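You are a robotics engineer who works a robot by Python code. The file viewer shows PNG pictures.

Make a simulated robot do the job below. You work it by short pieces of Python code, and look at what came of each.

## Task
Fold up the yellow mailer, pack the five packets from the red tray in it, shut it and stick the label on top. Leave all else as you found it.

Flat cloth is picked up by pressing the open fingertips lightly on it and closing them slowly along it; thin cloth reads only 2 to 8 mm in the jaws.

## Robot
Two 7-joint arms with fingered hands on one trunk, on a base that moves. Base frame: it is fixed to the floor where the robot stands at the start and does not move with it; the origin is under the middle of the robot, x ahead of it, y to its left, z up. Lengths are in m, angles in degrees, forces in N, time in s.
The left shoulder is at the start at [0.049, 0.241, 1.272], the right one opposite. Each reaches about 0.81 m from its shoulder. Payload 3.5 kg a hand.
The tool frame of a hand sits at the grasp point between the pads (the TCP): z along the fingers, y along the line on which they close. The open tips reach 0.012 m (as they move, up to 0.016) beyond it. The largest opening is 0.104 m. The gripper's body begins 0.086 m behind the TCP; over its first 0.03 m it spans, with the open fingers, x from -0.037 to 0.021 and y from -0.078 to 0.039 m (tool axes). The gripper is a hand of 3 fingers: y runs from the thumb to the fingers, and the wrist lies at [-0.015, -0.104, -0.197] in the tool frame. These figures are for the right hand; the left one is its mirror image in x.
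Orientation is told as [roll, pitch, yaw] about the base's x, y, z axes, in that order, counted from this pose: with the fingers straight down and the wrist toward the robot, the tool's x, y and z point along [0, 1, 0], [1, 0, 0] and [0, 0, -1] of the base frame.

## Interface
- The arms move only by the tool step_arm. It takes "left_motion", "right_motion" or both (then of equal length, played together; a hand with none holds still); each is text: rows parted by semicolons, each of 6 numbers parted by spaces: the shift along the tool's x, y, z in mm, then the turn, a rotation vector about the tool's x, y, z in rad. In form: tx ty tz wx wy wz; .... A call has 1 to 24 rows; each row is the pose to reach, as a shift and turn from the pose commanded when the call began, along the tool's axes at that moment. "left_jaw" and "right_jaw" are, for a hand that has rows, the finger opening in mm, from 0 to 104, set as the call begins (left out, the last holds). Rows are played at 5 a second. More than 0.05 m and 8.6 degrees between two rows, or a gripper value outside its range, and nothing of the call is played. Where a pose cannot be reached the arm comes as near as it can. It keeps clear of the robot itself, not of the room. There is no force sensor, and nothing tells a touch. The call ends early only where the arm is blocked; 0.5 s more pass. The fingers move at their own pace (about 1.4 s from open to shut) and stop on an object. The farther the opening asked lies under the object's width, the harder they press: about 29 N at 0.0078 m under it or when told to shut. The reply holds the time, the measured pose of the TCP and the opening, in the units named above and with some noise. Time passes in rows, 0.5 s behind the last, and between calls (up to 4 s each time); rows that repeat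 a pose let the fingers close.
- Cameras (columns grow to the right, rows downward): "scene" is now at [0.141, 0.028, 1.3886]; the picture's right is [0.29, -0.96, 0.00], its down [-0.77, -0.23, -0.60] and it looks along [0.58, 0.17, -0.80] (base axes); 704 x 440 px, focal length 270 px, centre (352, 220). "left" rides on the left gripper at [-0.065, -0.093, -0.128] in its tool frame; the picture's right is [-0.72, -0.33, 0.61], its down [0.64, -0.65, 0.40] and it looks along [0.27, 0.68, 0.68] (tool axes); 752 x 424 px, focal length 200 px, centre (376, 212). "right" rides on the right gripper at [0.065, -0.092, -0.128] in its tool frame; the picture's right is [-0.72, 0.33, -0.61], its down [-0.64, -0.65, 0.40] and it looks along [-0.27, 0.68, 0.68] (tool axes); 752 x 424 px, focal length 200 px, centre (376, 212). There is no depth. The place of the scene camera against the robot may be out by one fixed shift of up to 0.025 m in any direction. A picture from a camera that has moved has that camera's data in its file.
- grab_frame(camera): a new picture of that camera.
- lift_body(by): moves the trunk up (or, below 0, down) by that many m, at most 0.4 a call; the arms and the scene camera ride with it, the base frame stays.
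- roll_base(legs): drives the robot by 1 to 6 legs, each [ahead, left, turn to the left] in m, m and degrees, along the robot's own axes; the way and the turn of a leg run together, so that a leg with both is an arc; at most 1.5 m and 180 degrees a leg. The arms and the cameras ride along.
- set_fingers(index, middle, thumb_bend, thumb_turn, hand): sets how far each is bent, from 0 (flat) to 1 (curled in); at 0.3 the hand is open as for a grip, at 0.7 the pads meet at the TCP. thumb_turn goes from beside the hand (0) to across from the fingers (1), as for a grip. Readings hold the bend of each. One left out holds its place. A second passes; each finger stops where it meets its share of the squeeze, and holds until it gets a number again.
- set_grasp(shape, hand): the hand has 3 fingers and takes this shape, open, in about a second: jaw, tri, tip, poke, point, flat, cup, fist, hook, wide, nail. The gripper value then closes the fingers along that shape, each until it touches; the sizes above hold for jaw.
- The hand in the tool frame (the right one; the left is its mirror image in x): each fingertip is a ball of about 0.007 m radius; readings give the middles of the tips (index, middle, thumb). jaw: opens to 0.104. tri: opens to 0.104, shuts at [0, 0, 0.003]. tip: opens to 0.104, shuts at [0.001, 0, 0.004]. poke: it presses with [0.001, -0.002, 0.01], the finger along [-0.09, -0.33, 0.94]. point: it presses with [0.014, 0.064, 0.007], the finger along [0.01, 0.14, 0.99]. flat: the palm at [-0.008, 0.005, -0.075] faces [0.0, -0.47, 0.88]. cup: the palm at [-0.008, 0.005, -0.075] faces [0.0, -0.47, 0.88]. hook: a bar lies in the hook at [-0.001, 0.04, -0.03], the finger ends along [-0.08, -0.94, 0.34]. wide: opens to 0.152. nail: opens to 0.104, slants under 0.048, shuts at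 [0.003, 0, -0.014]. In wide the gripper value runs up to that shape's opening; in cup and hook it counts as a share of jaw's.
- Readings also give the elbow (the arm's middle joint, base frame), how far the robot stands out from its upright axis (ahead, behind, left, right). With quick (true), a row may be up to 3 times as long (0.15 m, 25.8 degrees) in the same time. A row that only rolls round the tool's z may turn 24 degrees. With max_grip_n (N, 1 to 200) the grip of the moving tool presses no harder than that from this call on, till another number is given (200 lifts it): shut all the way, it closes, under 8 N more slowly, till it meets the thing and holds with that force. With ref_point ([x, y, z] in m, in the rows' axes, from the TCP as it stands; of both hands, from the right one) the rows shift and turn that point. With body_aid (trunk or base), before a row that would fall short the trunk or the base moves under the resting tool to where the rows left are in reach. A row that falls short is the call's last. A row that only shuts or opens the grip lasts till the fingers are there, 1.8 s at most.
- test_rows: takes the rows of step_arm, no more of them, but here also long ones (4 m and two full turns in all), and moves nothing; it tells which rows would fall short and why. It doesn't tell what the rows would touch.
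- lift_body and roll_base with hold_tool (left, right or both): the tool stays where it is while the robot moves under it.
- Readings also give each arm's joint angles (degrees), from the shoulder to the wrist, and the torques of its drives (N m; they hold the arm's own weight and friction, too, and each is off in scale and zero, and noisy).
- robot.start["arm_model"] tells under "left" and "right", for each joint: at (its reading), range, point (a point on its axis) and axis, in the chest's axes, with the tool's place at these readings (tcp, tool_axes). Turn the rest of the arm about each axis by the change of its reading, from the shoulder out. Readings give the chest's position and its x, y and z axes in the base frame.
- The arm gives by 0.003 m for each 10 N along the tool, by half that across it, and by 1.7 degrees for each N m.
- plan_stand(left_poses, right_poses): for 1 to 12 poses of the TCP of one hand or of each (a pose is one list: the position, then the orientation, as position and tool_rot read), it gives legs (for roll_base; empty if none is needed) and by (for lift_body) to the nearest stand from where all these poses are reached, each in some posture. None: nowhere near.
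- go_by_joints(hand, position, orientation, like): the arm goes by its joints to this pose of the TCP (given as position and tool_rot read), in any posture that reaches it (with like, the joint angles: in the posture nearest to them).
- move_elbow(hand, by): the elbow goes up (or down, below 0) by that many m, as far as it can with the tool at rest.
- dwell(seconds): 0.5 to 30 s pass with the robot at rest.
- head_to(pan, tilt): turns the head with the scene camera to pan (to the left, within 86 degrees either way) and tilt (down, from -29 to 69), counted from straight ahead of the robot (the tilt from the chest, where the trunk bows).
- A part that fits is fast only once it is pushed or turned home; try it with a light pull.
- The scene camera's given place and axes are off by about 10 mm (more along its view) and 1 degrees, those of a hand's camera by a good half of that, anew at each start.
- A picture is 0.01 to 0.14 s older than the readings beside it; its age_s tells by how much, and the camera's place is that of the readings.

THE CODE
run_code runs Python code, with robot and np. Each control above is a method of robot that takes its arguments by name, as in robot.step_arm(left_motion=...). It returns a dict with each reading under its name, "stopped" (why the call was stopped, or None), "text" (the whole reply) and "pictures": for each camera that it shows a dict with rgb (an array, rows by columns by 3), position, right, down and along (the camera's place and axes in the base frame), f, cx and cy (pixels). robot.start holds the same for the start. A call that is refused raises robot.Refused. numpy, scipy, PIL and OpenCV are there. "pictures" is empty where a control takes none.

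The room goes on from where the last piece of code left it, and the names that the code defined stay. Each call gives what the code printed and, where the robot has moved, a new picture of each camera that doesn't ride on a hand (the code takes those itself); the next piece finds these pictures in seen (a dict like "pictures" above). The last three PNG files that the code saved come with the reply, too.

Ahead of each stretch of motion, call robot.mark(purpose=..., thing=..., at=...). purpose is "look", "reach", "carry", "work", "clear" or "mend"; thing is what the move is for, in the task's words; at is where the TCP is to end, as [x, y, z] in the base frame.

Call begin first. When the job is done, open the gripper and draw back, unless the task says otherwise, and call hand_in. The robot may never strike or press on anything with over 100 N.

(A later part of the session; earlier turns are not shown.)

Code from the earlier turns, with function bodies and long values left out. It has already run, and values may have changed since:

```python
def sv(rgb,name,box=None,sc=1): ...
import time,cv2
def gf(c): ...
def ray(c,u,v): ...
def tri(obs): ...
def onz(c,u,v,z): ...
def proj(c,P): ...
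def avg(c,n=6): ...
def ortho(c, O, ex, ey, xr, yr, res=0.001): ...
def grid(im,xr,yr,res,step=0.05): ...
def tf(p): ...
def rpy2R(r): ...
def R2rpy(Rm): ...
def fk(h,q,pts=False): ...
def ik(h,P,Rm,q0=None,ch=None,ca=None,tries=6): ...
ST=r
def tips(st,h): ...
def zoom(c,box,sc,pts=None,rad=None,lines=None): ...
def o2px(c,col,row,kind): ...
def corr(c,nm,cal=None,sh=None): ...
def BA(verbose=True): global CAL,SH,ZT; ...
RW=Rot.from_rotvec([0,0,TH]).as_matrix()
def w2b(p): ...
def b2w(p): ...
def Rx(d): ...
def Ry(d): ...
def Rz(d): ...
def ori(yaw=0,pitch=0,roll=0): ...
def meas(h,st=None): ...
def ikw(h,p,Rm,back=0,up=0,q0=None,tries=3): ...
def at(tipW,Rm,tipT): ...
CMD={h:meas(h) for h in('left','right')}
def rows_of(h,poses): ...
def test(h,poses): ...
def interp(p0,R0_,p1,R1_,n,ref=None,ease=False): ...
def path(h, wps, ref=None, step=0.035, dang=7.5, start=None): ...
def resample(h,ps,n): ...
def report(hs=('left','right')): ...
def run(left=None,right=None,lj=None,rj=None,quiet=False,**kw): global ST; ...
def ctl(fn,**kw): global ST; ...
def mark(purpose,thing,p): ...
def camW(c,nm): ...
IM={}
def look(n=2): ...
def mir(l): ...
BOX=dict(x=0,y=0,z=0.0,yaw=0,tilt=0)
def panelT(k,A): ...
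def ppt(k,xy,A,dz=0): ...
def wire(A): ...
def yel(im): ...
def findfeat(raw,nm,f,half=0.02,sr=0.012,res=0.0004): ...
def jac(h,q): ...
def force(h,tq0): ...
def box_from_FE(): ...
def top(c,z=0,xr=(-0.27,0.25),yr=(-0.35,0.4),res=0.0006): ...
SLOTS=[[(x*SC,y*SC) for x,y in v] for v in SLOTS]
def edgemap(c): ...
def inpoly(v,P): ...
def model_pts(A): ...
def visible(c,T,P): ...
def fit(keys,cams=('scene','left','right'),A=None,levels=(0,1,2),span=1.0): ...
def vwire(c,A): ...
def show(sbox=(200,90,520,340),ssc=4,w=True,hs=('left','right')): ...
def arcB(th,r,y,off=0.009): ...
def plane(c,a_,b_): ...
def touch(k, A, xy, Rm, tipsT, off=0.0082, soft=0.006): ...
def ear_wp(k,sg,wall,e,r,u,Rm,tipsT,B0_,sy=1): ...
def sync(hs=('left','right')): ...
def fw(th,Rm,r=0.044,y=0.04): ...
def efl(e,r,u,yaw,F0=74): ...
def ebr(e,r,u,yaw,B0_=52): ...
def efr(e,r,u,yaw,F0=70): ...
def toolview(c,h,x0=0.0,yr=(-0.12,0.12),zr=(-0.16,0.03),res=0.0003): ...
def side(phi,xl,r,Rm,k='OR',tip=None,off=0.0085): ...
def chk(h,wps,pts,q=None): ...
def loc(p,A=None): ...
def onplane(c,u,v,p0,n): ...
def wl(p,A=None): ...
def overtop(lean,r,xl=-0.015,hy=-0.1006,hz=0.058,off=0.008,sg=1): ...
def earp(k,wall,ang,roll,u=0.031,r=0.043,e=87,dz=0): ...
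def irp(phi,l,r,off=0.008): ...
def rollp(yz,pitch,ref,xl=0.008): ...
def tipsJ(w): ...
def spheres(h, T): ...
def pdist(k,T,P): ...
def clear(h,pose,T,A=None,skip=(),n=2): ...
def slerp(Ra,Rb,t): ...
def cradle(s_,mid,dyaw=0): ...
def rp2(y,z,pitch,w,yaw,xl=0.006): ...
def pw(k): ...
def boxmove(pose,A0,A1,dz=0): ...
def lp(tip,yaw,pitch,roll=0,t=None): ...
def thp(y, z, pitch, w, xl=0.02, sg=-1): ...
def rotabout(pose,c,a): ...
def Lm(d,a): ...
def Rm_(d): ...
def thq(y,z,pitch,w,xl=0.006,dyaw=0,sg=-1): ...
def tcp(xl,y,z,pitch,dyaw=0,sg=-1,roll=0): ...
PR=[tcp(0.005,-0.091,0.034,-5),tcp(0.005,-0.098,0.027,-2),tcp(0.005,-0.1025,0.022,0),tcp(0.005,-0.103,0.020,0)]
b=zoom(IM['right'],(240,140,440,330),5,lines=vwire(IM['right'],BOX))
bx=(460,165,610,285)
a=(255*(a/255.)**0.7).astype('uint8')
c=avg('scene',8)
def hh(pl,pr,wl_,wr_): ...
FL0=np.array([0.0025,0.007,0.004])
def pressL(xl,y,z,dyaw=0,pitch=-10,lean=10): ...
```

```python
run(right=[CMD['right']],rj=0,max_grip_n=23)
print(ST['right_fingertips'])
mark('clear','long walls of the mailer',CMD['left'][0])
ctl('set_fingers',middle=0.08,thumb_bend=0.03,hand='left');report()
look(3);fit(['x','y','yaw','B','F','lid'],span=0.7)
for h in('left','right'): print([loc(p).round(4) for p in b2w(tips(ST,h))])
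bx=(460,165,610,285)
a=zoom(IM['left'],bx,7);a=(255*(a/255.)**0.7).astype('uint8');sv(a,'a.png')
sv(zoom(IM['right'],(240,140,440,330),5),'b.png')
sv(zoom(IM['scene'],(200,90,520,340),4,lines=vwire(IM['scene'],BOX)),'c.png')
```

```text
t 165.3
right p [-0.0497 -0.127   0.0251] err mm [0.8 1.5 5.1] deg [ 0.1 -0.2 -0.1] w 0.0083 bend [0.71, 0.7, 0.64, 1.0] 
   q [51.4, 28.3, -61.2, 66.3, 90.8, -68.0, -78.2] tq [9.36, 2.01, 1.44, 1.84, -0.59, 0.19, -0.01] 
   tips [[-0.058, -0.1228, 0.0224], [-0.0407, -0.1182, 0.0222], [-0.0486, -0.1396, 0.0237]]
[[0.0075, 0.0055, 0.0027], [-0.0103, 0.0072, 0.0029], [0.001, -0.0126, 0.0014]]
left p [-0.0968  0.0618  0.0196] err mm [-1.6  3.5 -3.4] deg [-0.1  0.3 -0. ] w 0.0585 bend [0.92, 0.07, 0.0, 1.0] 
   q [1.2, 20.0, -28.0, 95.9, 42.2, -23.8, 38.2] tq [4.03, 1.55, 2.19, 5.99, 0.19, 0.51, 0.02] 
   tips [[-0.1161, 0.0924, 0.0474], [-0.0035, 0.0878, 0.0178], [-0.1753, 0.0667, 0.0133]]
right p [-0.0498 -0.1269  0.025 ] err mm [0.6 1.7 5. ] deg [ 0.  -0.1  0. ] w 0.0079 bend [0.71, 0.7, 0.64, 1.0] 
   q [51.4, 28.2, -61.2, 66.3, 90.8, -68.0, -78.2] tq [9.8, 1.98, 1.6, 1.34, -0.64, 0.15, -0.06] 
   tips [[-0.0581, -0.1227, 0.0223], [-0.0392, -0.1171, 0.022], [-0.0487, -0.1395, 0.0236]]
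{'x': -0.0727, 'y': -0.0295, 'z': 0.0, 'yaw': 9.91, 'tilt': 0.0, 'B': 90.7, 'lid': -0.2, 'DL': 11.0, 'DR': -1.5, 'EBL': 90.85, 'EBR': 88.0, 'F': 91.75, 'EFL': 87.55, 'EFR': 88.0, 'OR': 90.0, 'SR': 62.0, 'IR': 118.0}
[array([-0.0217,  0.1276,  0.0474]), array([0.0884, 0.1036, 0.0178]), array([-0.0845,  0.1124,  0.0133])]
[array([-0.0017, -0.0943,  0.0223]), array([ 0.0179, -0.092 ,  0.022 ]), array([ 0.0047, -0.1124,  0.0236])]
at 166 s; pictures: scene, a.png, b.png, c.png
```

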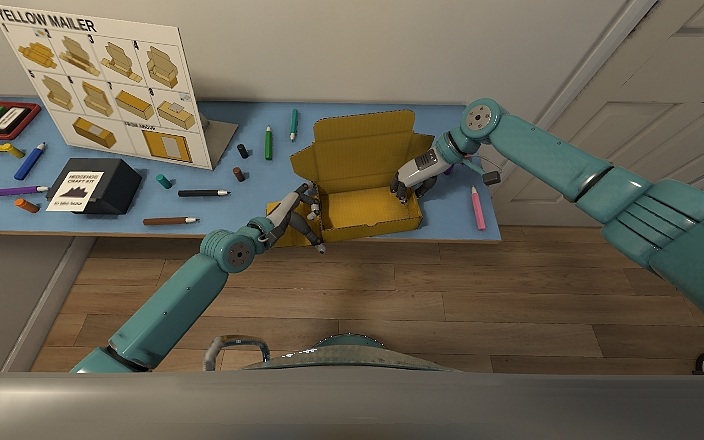

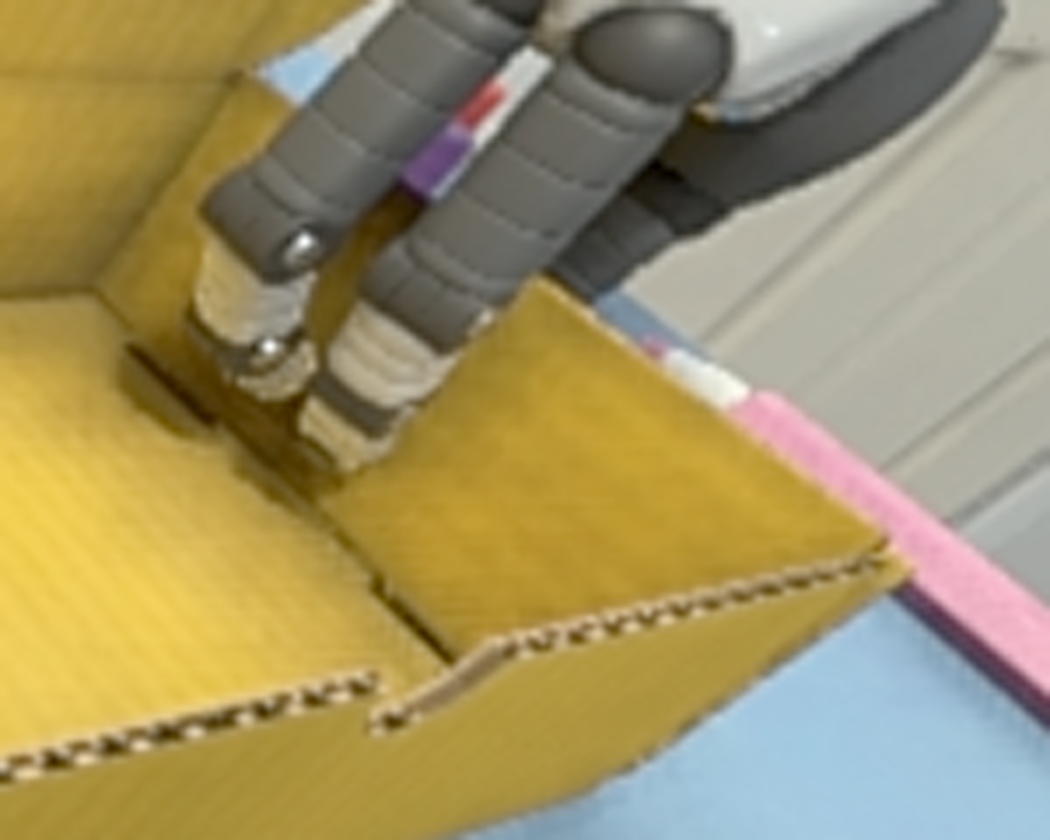

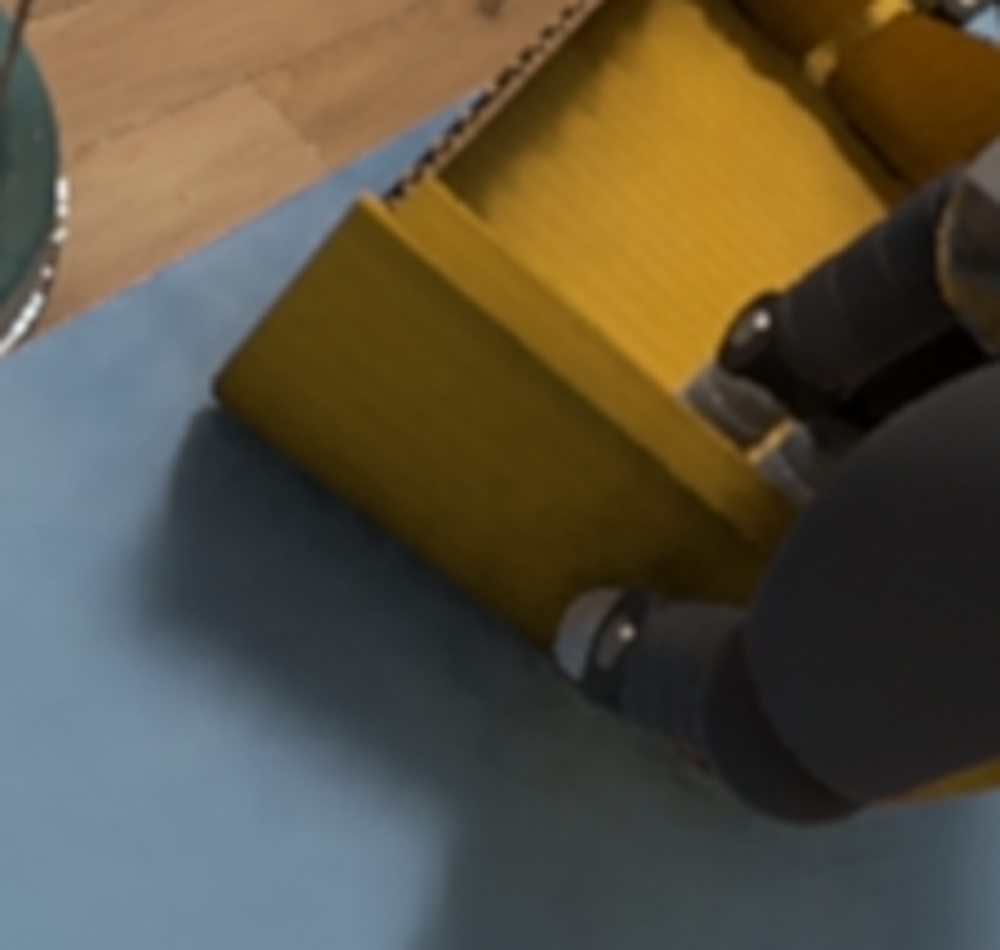

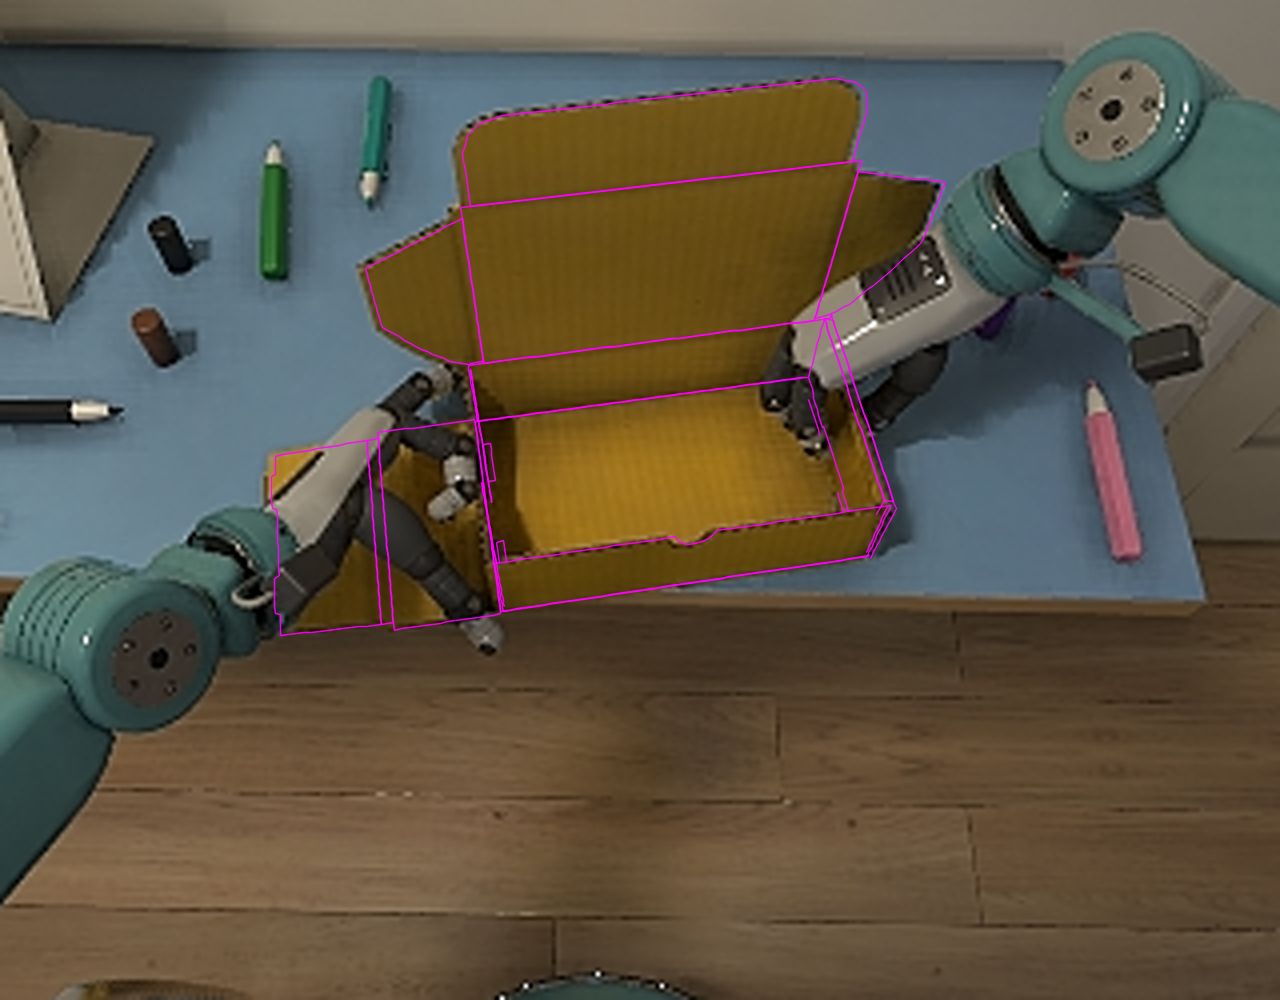

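```python
Rb_=panelT('base',BOX)[0];offL=meas('left')[0]-CMD['left'][0];print(offL)
L0=CMD['left'];pre=pressL(-0.045,-0.1005,0.078,-8,-10,10);Rp=pre[1]
s1=(L0[0]+Rb_@[-0.005,0.03,0.01],slerp(L0[1],Rp,0.05))
P1=path('left',[s1],step=0.02)
P2=path('left',[(wl((-0.025,0.125,0.075)),slerp(L0[1],Rp,0.27)),(wl((-0.035,0.09,0.10)),slerp(L0[1],Rp,0.5)),(wl((-0.05,-0.04,0.098)),slerp(L0[1],Rp,0.9)),(pre[0]+[0,0.006,0.005],Rp),pre],start=s1,dang=8.2)
q=None
for i,p in enumerate(P2):
    w=max(0,150-100*0.2*(i+1));e,q=ikw('left',p[0],p[1],q0=q)
    print(loc(p[0]).round(3),w,round(e,1),q.round(0),clear('left',p,tipsJ(w),n=2),hh(p,meas('right'),w,6))
test('left',P1+P2);
```

```text
[-0.0016  0.0035 -0.0034]
[-0.016  0.122  0.047] 130.0 0.0 [  5.  33. -34. 103.  51. -23.  31.] [(0.2, 'idx', 'DL'), (1.2, 'idx', 'EBL')] (162.3, 'idx', 'mid')
[-0.021  0.123  0.061] 110.0 0.0 [  8.  37. -37. 105.  54. -23.  26.] [(2.8, 'mid', 'EBL'), (6.1, 'mid', 'DL')] (151.3, 'idx', 'mid')
[-0.025  0.125  0.075] 90.0 0.0 [ 11.  41. -40. 108.  58. -24.  20.] [(14.4, 'mid', 'DL'), (16.7, 'mid', 'EBL')] (148.5, 'idx', 'mid')
[-0.027  0.116  0.081] 70.0 0.0 [ 15.  41. -43. 109.  58. -26.  16.] [(23.6, 'thumb', 'F'), (24.3, 'mid', 'DL')] (141.9, 'idx', 'mid')
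[-0.03   0.108  0.087] 50.0 0.0 [ 18.  41. -45. 109.  59. -28.  12.] [(18.6, 'thumb', 'F'), (20.3, 'thumb', 'EFL')] (138.2, 'idx', 'mid')
[-0.032  0.099  0.094] 30.0 0.0 [ 21.  41. -48. 110.  60. -30.   9.] [(22.0, 'thumb', 'F'), (22.3, 'thumb', 'EFL')] (137.1, 'idx', 'mid')
[-0.035  0.09   0.1  ] 10.0 0.0 [ 25.  40. -50. 110.  60. -32.   5.] [(31.9, 'thumb', 'EFL'), (31.9, 'thumb', 'F')] (137.6, 'idx', 'palm')
[-0.038  0.068  0.1  ] 0 0.0 [ 29.  37. -53. 109.  59. -35.   1.] [(33.6, 'thumb', 'F'), (42.2, 'thumb', 'EFL')] (121.3, 'mid', 'palm')
[-0.04   0.047  0.099] 0 0.0 [ 32.  33. -56. 107.  58. -38.  -3.] [(32.4, 'thumb', 'F'), (53.3, 'thumb', 'EFL')] (97.6, 'mid', 'palm')
[-0.042  0.025  0.099] 0 0.0 [ 36.  30. -59. 105.  57. -41.  -7.] [(31.4, 'thumb', 'F'), (66.7, 'palm', 'T')] (74.1, 'mid', 'palm')
[-0.045  0.003  0.099] 0 0.0 [ 40.  26. -62. 102.  56. -43. -11.] [(30.6, 'thumb', 'F'), (70.4, 'flange', 'T')] (52.4, 'mid', 'palm')
[-0.047 -0.018  0.098] 0 0.0 [ 43.  22. -65.  99.  56. -45. -15.] [(29.8, 'thumb', 'F'), (71.0, 'flange', 'T')] (34.1, 'mid', 'palm')
[-0.05  -0.04   0.098] 0 0.0 [ 47.  17. -68.  96.  55. -47. -19.] [(29.3, 'thumb', 'F'), (54.6, 'idx', 'IR')] (21.3, 'mid', 'palm')
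[-0.048 -0.063  0.092] 0 0.0 [ 49.  12. -71.  90.  56. -48. -23.] [(24.2, 'idx', 'F'), (32.1, 'idx', 'IR')] (14.3, 'mid', 'palm')
[-0.046 -0.087  0.085] 0 0.0 [ 52.   7. -73.  83.  57. -48. -29.] [(12.9, 'idx', 'IR'), (12.9, 'idx', 'SR')] (15.9, 'mid', 'palm')
[-0.047 -0.093  0.08 ] 0 0.0 [ 51.   6. -73.  82.  57. -47. -29.] [(6.7, 'idx', 'IR'), (6.7, 'idx', 'SR')] (19.2, 'mid', 'palm')
every row is in reach
left fingertips at the last pose, as now bent (base frame): [[0.554, -0.057, 0.918], [0.605, -0.16, 0.905], [0.559, 0.004, 0.879]]
at 166 s; pictures: scene
```

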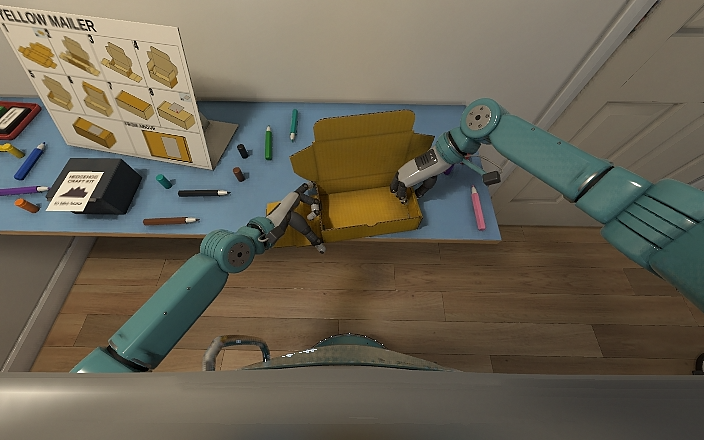

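```python
s1=(L0[0]+Rb_@[-0.008,0.045,0.014],slerp(L0[1],Rp,0.1))
P1=path('left',[s1],step=0.025)
P2=path('left',[(wl((-0.03,0.14,0.078)),slerp(L0[1],Rp,0.31)),(wl((-0.04,0.095,0.10)),slerp(L0[1],Rp,0.54)),(wl((-0.058,-0.045,0.098)),slerp(L0[1],Rp,0.94)),(pre[0]+[-0.003,0.006,0.005],Rp),pre],start=s1,dang=8.2)
print(len(P1),len(P2),[clear('left',p,tipsJ(max(0,150-20*(i+1))),n=1)[0][0] for i,p in enumerate(P2)],[hh(p,meas('right'),0,6)[0] for p in P2])
mark('reach','top of the right side wall of the mailer',pre[0])
run(left=P1,quiet=True)
run(left=P2,lj=0,max_grip_n=200)
look(3)
for h in('left','right'): print([loc(p).round(4) for p in b2w(tips(ST,h))])
print(ST['left_fingertips'],ST['right_fingertips'],ST['right_gripper_width'])
tl=b2w(tips(ST,'left'))
sv(zoom(IM['left'],(200,100,600,400),3.5,lines=vwire(IM['left'],BOX),pts=tl),'a.png')
sv(zoom(IM['right'],(240,100,440,330),5,pts=tl,rad=0.007),'b.png')
sv(zoom(IM['scene'],(300,120,500,280),6,lines=vwire(IM['scene'],BOX),pts=tl),'c.png')
```

```text
2 16 [4.2, 11.4, 19.2, 28.7, 27.9, 23.8, 30.0, 31.3, 30.2, 29.3, 28.7, 28.0, 27.7, 22.9, 13.1, 6.7] [182.8, 184.5, 186.9, 176.6, 166.8, 157.5, 147.9, 123.7, 98.4, 74.4, 53.0, 36.4, 27.4, 20.7, 18.7, 19.2]
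t 171.0
left p [-0.1045 -0.1254  0.0782] err mm [-1.6  3.5 -2.2] deg [0.2 0.2 0.1] w 0.0 bend [0.7, 0.69, 0.7, 1.0] 
   q [52.6, 6.7, -75.1, 81.7, 57.9, -45.8, -27.8] tq [8.11, -1.95, 5.95, 4.37, 0.11, 0.51, 0.12] 
   tips [[-0.1097, -0.1301, 0.0729], [-0.0936, -0.1336, 0.0778], [-0.1038, -0.1188, 0.0737]]
[array([-0.0538, -0.0927,  0.0729]), array([-0.0385, -0.099 ,  0.0778]), array([-0.046 , -0.0827,  0.0737])]
[array([-0.0005, -0.0941,  0.0222]), array([ 0.0151, -0.0944,  0.0234]), array([ 0.0062, -0.1116,  0.0226])]
[[-0.0062, 0.0039, 0.0049], [0.0104, 0.0082, 0.0034], [0.0001, -0.0071, 0.0036]] [[0.0075, 0.0055, 0.0027], [-0.0081, 0.0054, 0.0015], [0.0007, -0.0119, 0.0023]] 0.0085
at 171 s; pictures: scene, a.png, b.png, c.png
```

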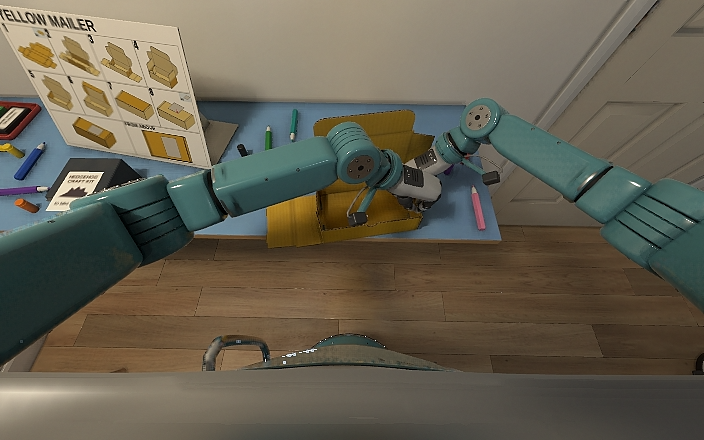

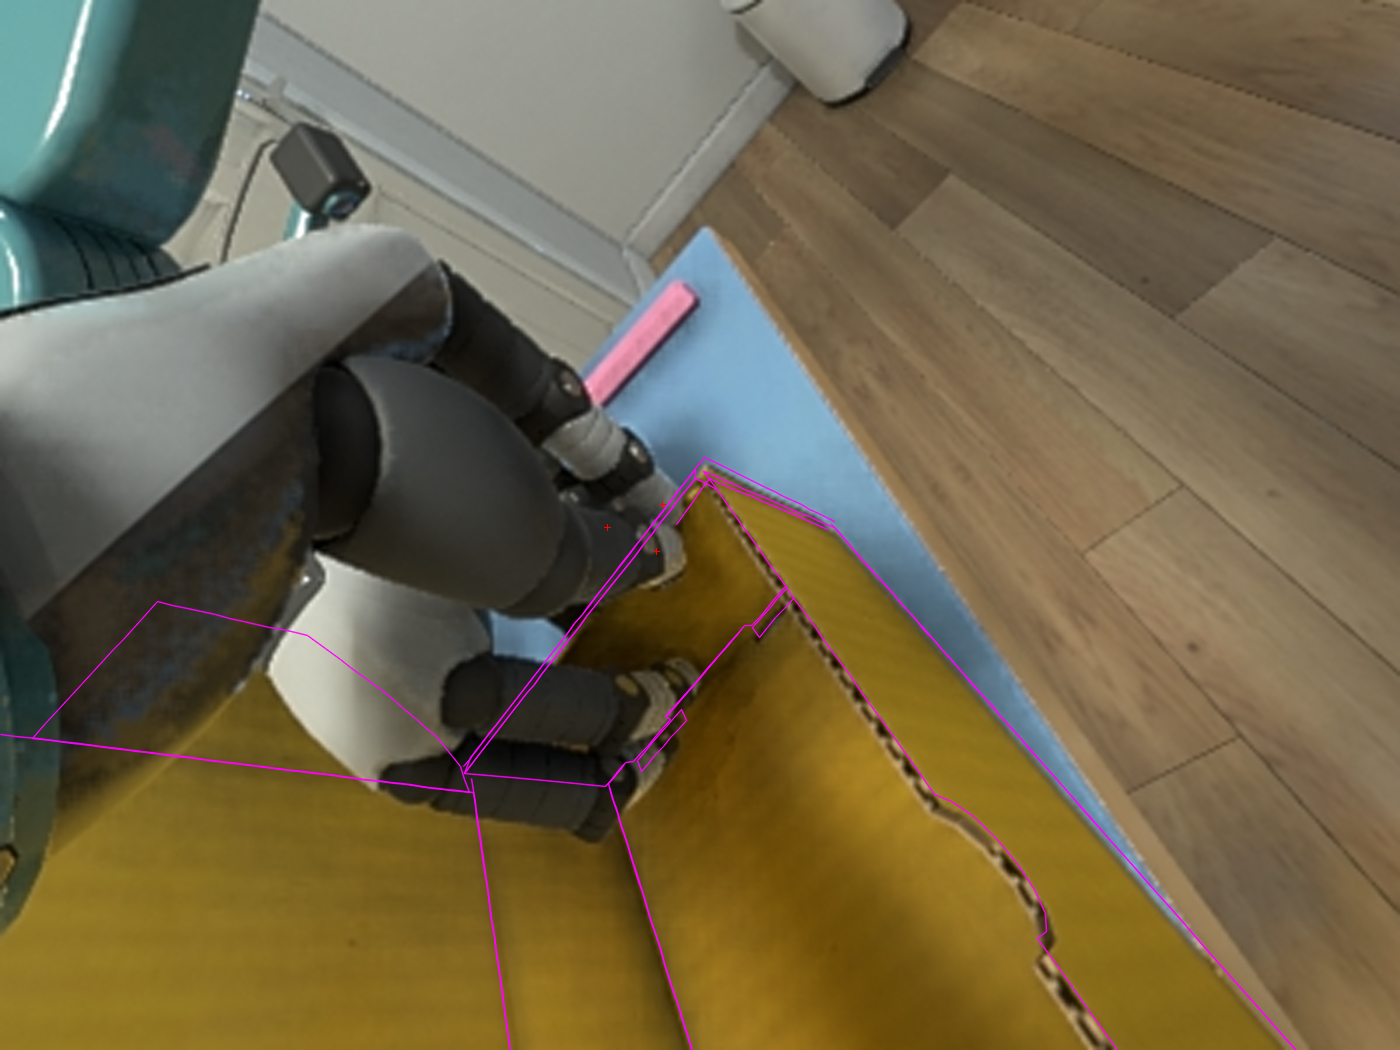

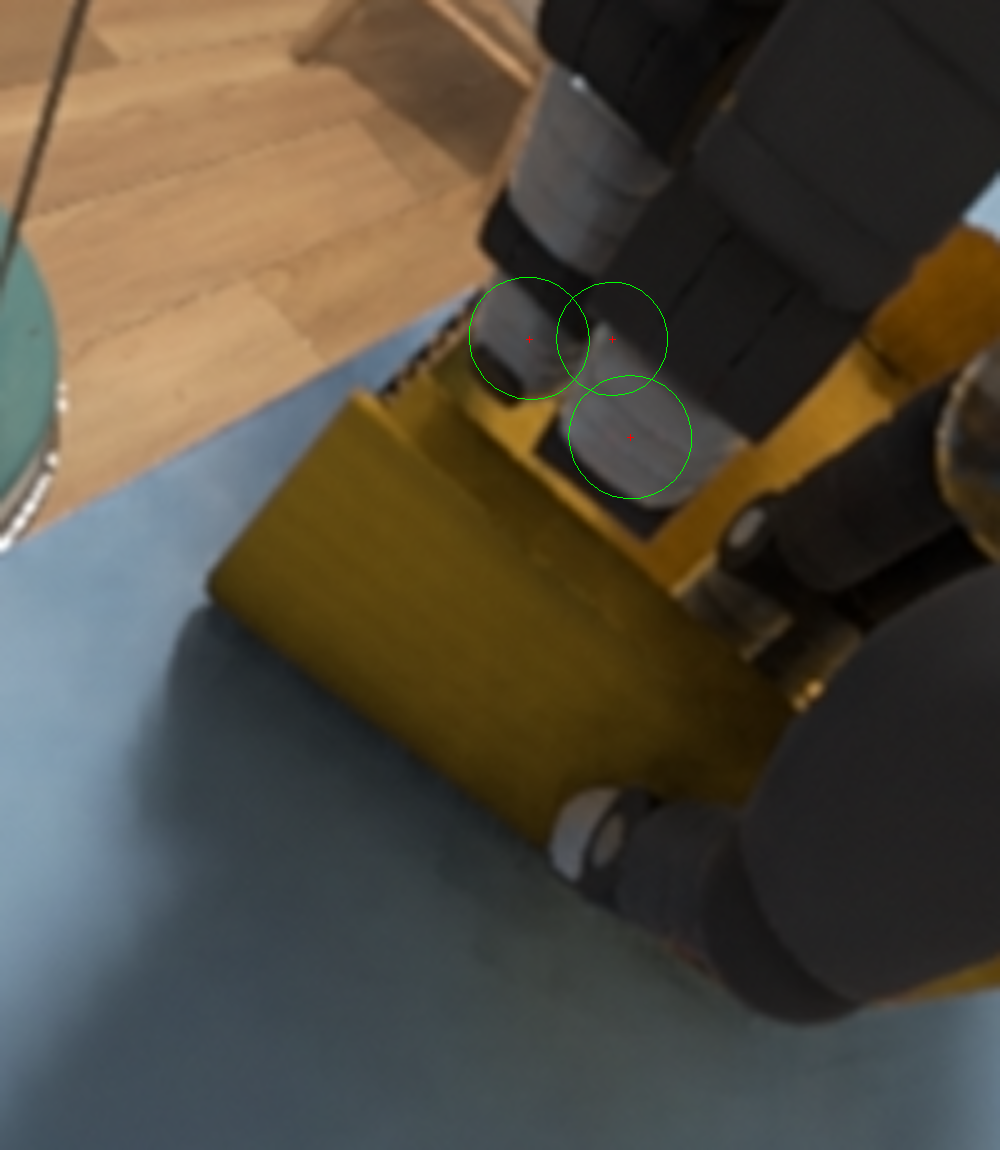

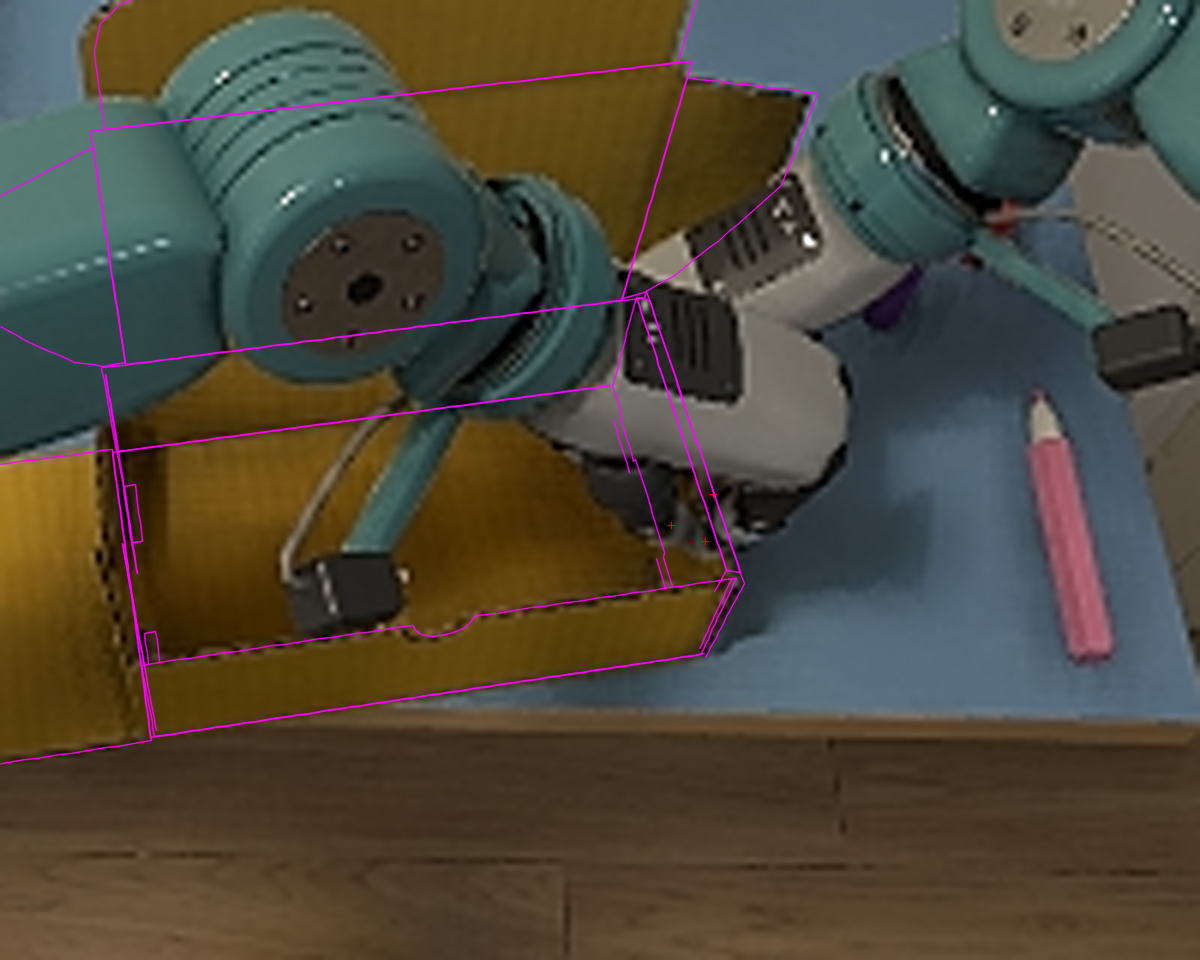

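```python
offL=meas('left')[0]-CMD['left'][0];IT=np.array(ST['left_fingertips'][0])
def prs(y,z,xl=-0.052,dyaw=-4,lean=7):
    Rm=Rz(BOX['yaw'])@Ry(-lean)@ori(-90+dyaw,-10);return (at(wl((xl,y,z)),Rm,IT)-offL,Rm)
PL=[prs(-0.0985,0.0735),prs(-0.0995,0.070),prs(-0.0997,0.066),prs(-0.0999,0.062),prs(-0.1001,0.058)]
print([hh((p[0]+offL,p[1]),meas('right'),0,6)[0] for p in PL])
tq0=np.array(ST['left_joint torques'])
mark('work','tabs of the right inner wall',PL[-1][0])
run(left=PL);report(('right',))
look(3)
for h in('left','right'): print([loc(p).round(4) for p in b2w(tips(ST,h))])
print(ST['left_fingertips'],ST['right_fingertips'],ST['right_gripper_width'])
tl=b2w(tips(ST,'left'))
a=zoom(IM['left'],(340,200,480,340),8);sv((255*(a/255.)**0.6).astype('uint8'),'a.png')
a=zoom(IM['right'],(240,100,440,330),5);sv((255*(a/255.)**0.7).astype('uint8'),'b.png')
```

```text
[16.3, 16.6, 17.3, 17.2, 17.5]
t 172.5
left p [-0.1013 -0.1335  0.0702] err mm [-1.3  1.8  5.1] deg [-1.  -0.  -0.1] w 0.0 bend [0.7, 0.71, 0.7, 1.0] 
   q [50.9, 5.4, -73.9, 78.6, 57.9, -43.4, -26.2] tq [3.85, 1.2, -1.32, -1.19, -0.23, -1.28, -0.08] 
   tips [[-0.106, -0.1361, 0.0657], [-0.089, -0.1377, 0.0699], [-0.0979, -0.1302, 0.0678]]
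right p [-0.0491 -0.1263  0.0247] err mm [1.4 2.3 4.7] deg [ 0.  -0.1  0. ] w 0.0083 bend [0.71, 0.71, 0.64, 1.0] 
   q [51.4, 28.0, -61.2, 66.0, 90.7, -68.0, -78.3] tq [8.76, 2.85, 1.31, 1.97, -0.43, -0.13, 0.06] 
   tips [[-0.058, -0.1216, 0.0223], [-0.0384, -0.1182, 0.0225], [-0.0478, -0.1381, 0.0224]]
[array([-0.0512, -0.0993,  0.0657]), array([-0.0347, -0.1037,  0.0699]), array([-0.0421, -0.0949,  0.0678])]
[array([-0.0014, -0.0932,  0.0223]), array([ 0.0185, -0.0933,  0.0225]), array([ 0.0058, -0.1113,  0.0224])]
[[-0.0055, 0.0014, 0.0042], [0.0116, 0.005, 0.0027], [0.0034, -0.0034, 0.0022]] [[0.008, 0.0061, 0.0024], [-0.0119, 0.0062, 0.0022], [0.0007, -0.0119, 0.0023]] 0.0083
at 172 s; pictures: scene, a.png, b.png
```

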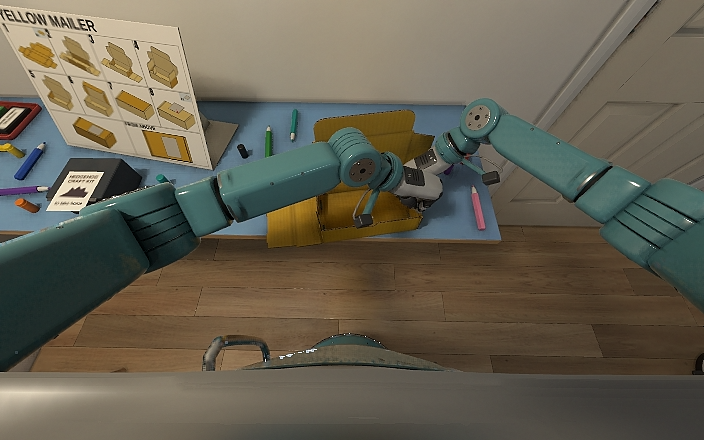

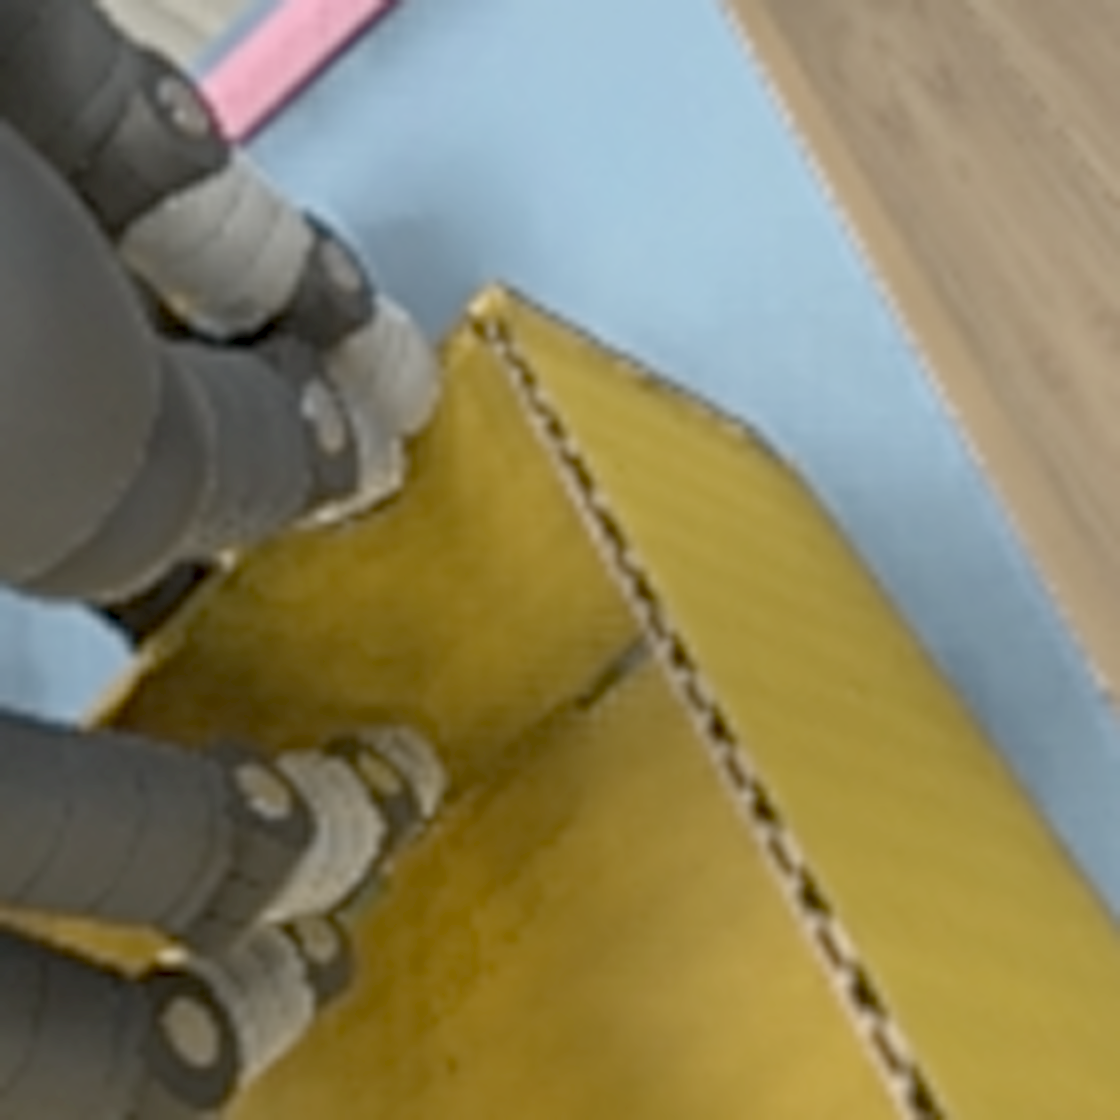

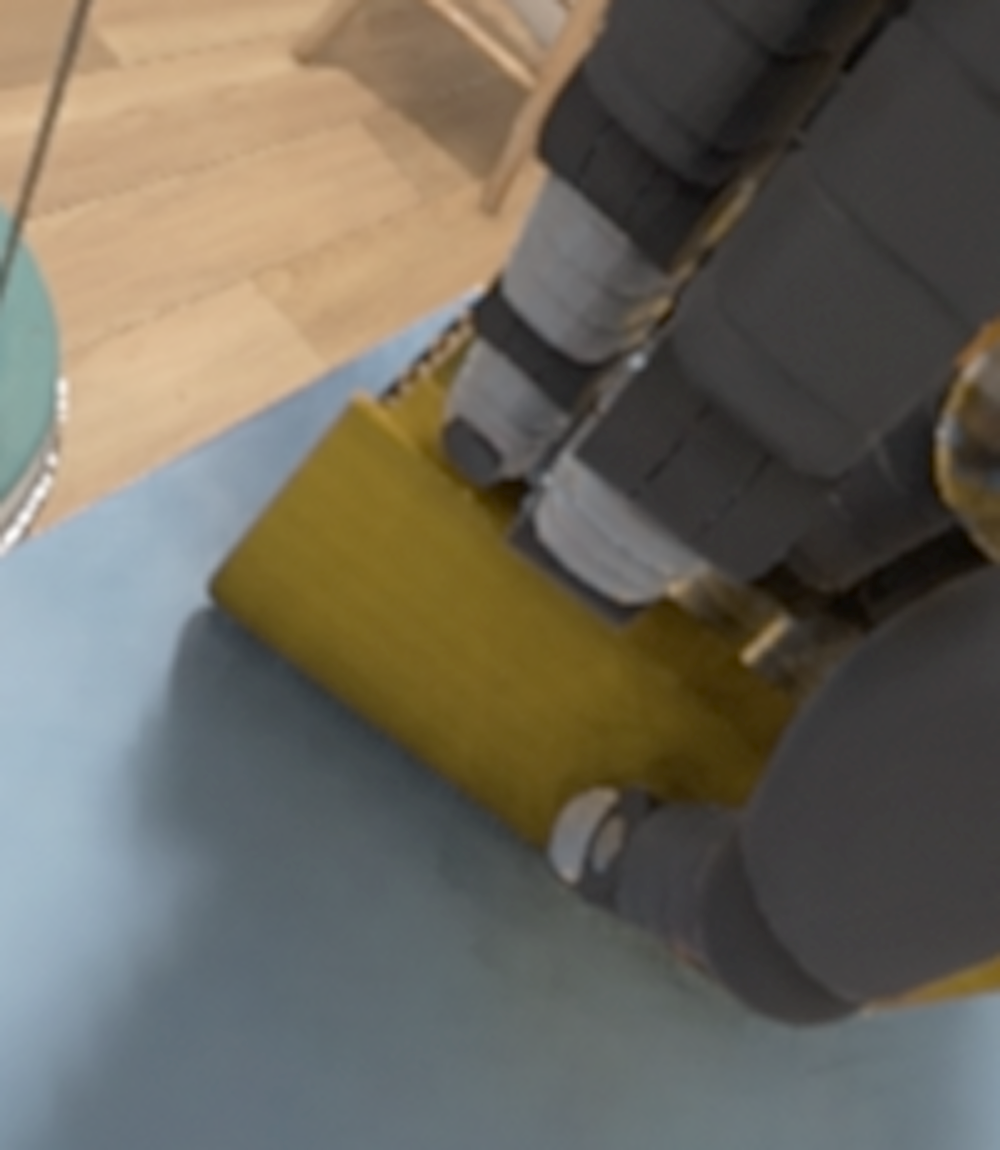

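```python
def force(h,tqa,st=None):
    st=st or ST;q=np.array(st[h+'_joint angles'],float);p0_,R0_=fk(h,q);J=np.zeros((3,7))
    for i in range(7):
        d=q.copy();d[i]+=0.1;J[:,i]=(fk(h,d)[0]-p0_)/np.radians(0.1)
    F=np.linalg.lstsq(J.T,np.array(st[h+'_joint torques'])-tqa,rcond=None)[0]
    return (RW.T@np.array(st['chest axes']).T@F).round(1)
print('F now',force('left',tq0))
KR=[avg('right',6)];KL=[avg('left',6)]
run(left=[prs(-0.1003,0.055),prs(-0.1005,0.052)]);report(('right',));print('F',force('left',tq0))
KR.append(avg('right',6));KL.append(avg('left',6))
for h in('left','right'): print([loc(p).round(4) for p in b2w(tips(ST,h))])
gm=lambda a,g=0.6:(255*(a/255.)**g).astype('uint8')
sv(np.hstack([gm(zoom(c,(290,150,420,270),7)) for c in KR]),'a.png')
sv(np.hstack([gm(zoom(c,(340,220,450,320),8)) for c in KL]),'b.png')
```

```text
F now [  3.   -4.8 -19.7]
t 173.2
left p [-0.1001 -0.1358  0.0711] err mm [-0.2 -0.1 12. ] deg [-1.5 -0.  -0. ] w 0.0 bend [0.7, 0.71, 0.7, 1.0] 
   q [50.8, 5.0, -73.8, 77.9, 58.2, -42.9, -26.6] tq [1.3, 2.06, -4.32, -3.47, -0.68, -1.7, -0.21] 
   tips [[-0.1051, -0.1381, 0.0672], [-0.0879, -0.14, 0.0708], [-0.0971, -0.1324, 0.0677]]
right p [-0.0486 -0.1274  0.0253] err mm [1.9 1.2 5.3] deg [-0.1 -0.2  0. ] w 0.0083 bend [0.71, 0.71, 0.64, 1.0] 
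   q [51.4, 28.0, -61.2, 65.9, 90.7, -67.9, -78.4] tq [8.62, 1.52, 1.37, 1.88, -0.13, -0.37, 0.07] 
   tips [[-0.0575, -0.1227, 0.0229], [-0.0379, -0.1193, 0.0231], [-0.0473, -0.1392, 0.023]]
F [  4.9  -9.2 -29.7]
[array([-0.0506, -0.1014,  0.0672]), array([-0.034 , -0.1062,  0.0708]), array([-0.0418, -0.0971,  0.0677])]
[array([-0.0011, -0.0944,  0.0229]), array([ 0.0188, -0.0944,  0.0231]), array([ 0.0061, -0.1124,  0.023 ])]
at 173 s; pictures: scene, a.png, b.png
```

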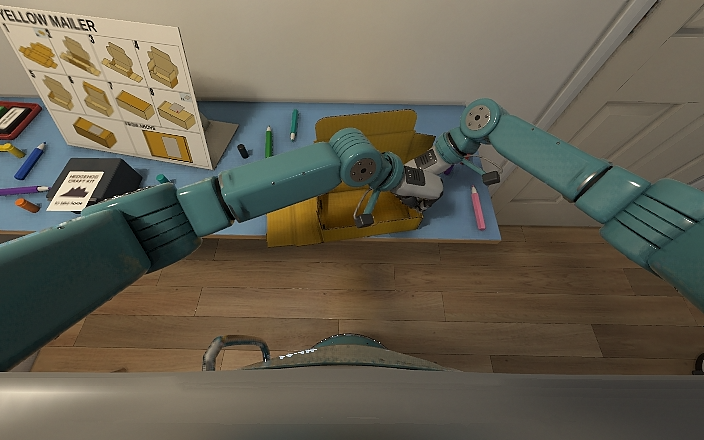

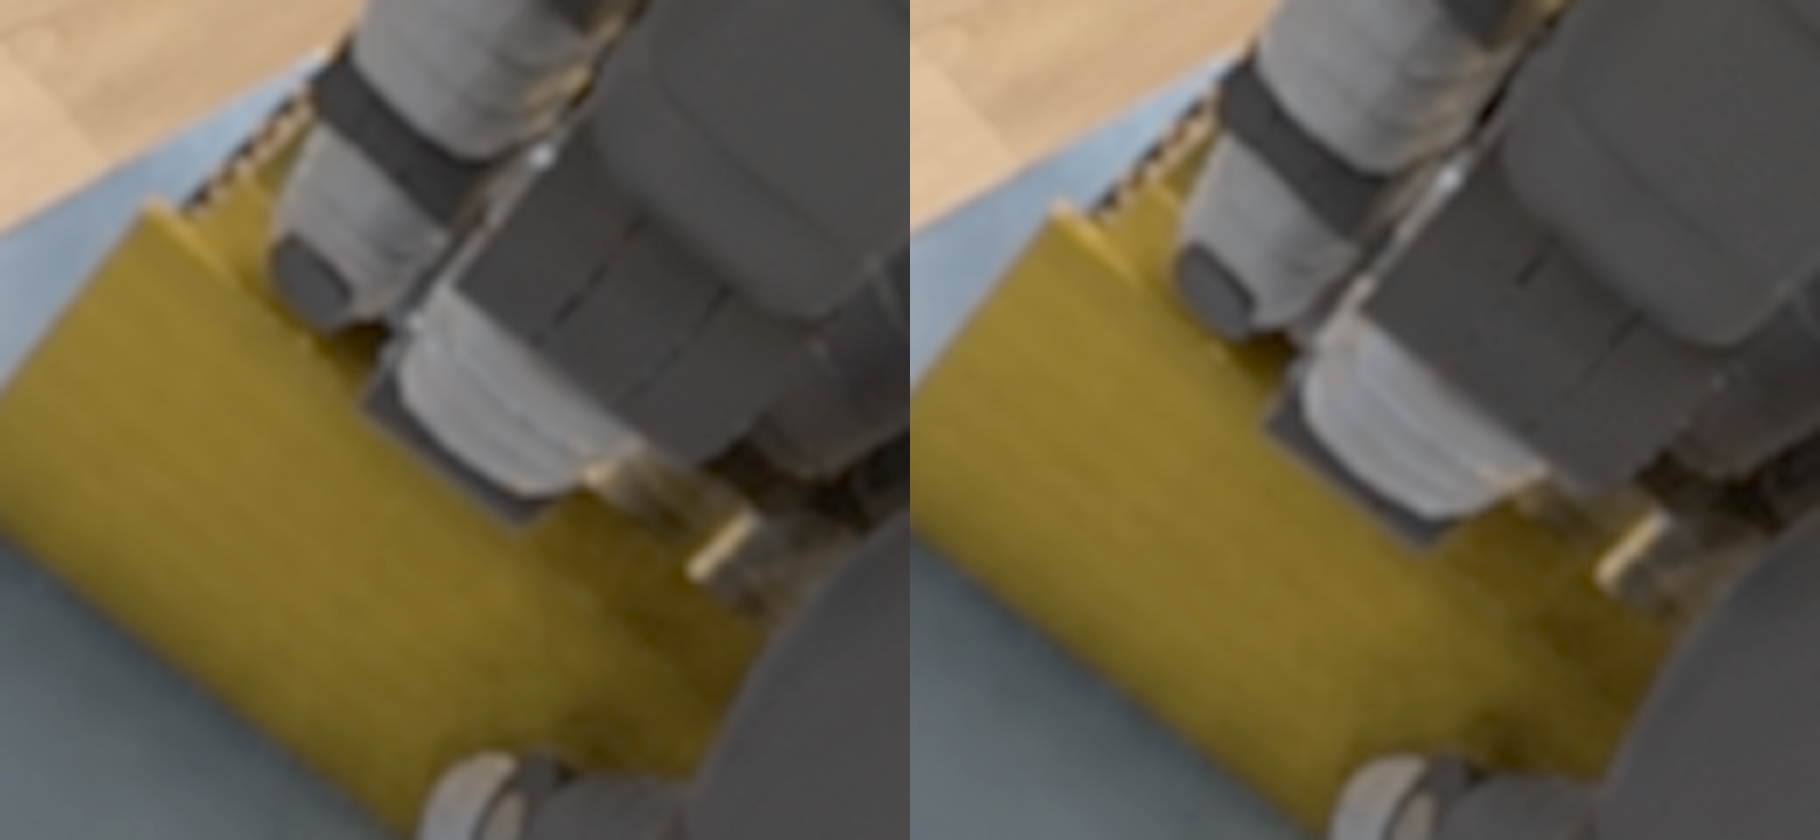

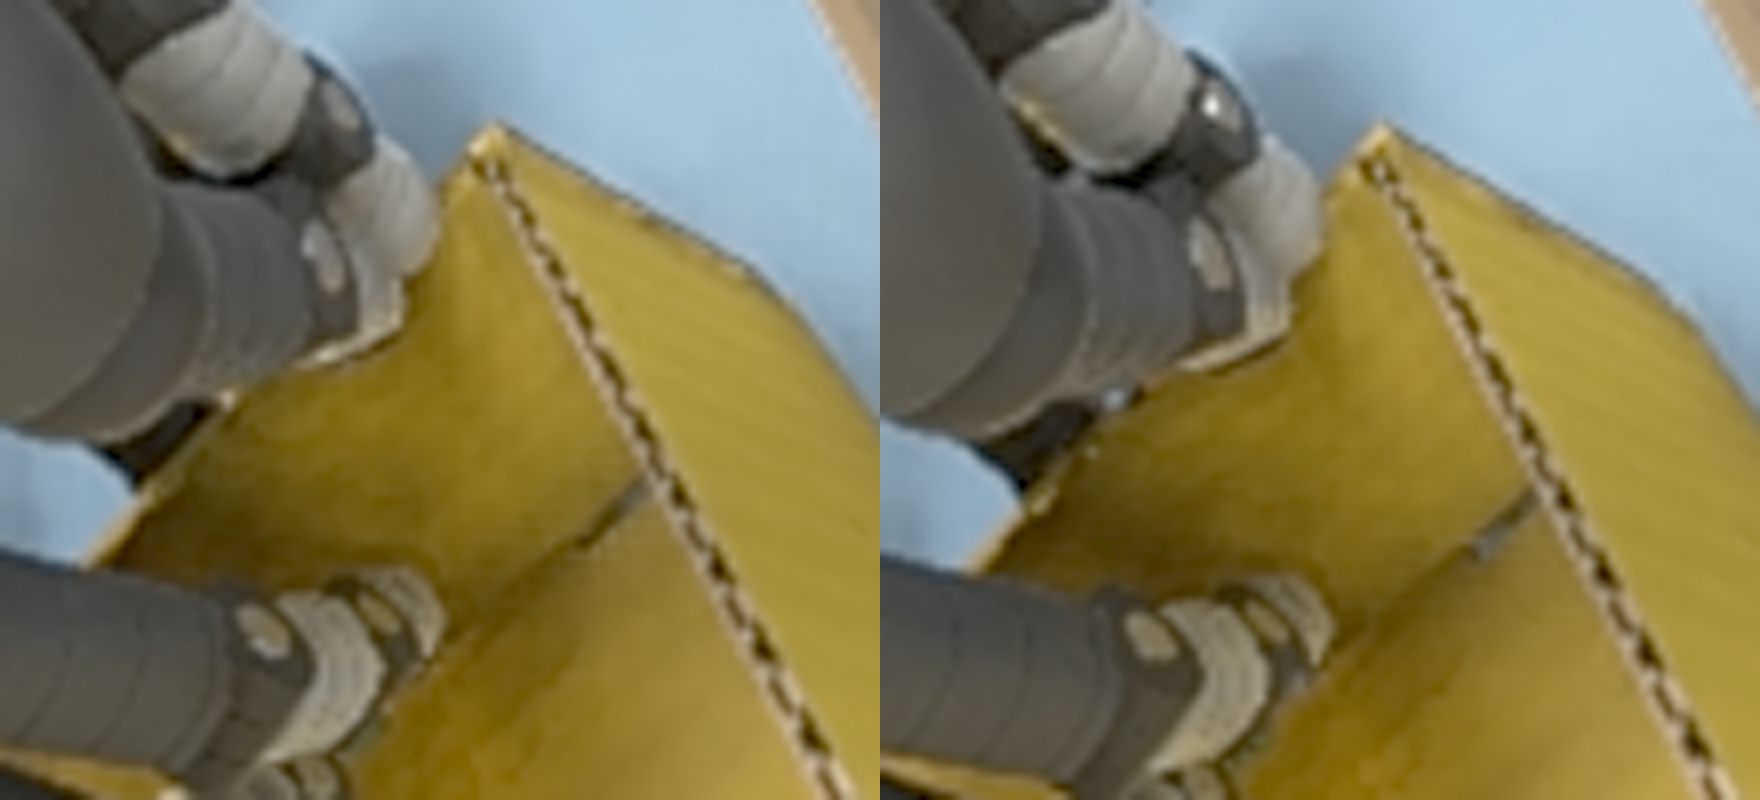

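```python
IM['right']=camW(avg('right',10),'right');IM['left']=camW(avg('left',10),'left')
def ov(c,bx,sc,A,g=0.55):
    im=gm(zoom(c,bx,sc),g)
    def ln(P,col): cv2.polylines(im,[np.round((proj(c,np.array(P))-np.array(bx[:2]))*sc).astype('int32')],False,col,1,cv2.LINE_AA)
    raw=im.copy()
    ln([wl((-0.0653,-0.1068,0),A),wl((-0.0653,-0.1068,0.0593),A),wl((0.06,-0.1068,0.0593),A)],(255,0,255))
    ln([wl((-0.0653,-0.1068,0),A),wl((0.06,-0.1068,0),A)],(255,0,255))
    ln([wl((-0.0638,-0.1053,0.0585),A),wl((-0.0638,0,0.0585),A)],(255,0,255))
    for t,col in((0,(0,255,0)),(30,(255,0,0))):
        y,z=-0.1068+0.0066*np.cos(np.radians(t)),0.0593+0.0066*np.sin(np.radians(t))
        ln([wl((-0.0608,-0.1068,0.0593),A),wl((-0.0608,y,z),A),wl((0.06,y,z),A)],col)
    for v in SLOTS: ln([wl((x,y,0),A) for x,y in v+v[:1]],(0,255,255))
    return np.hstack([raw,im])
sv(ov(IM['right'],(275,155,415,275),7,BOX),'a.png');sv(ov(IM['left'],(340,220,450,340),9,BOX),'b.png')
```

```text
at 173 s; pictures: a.png, b.png
```

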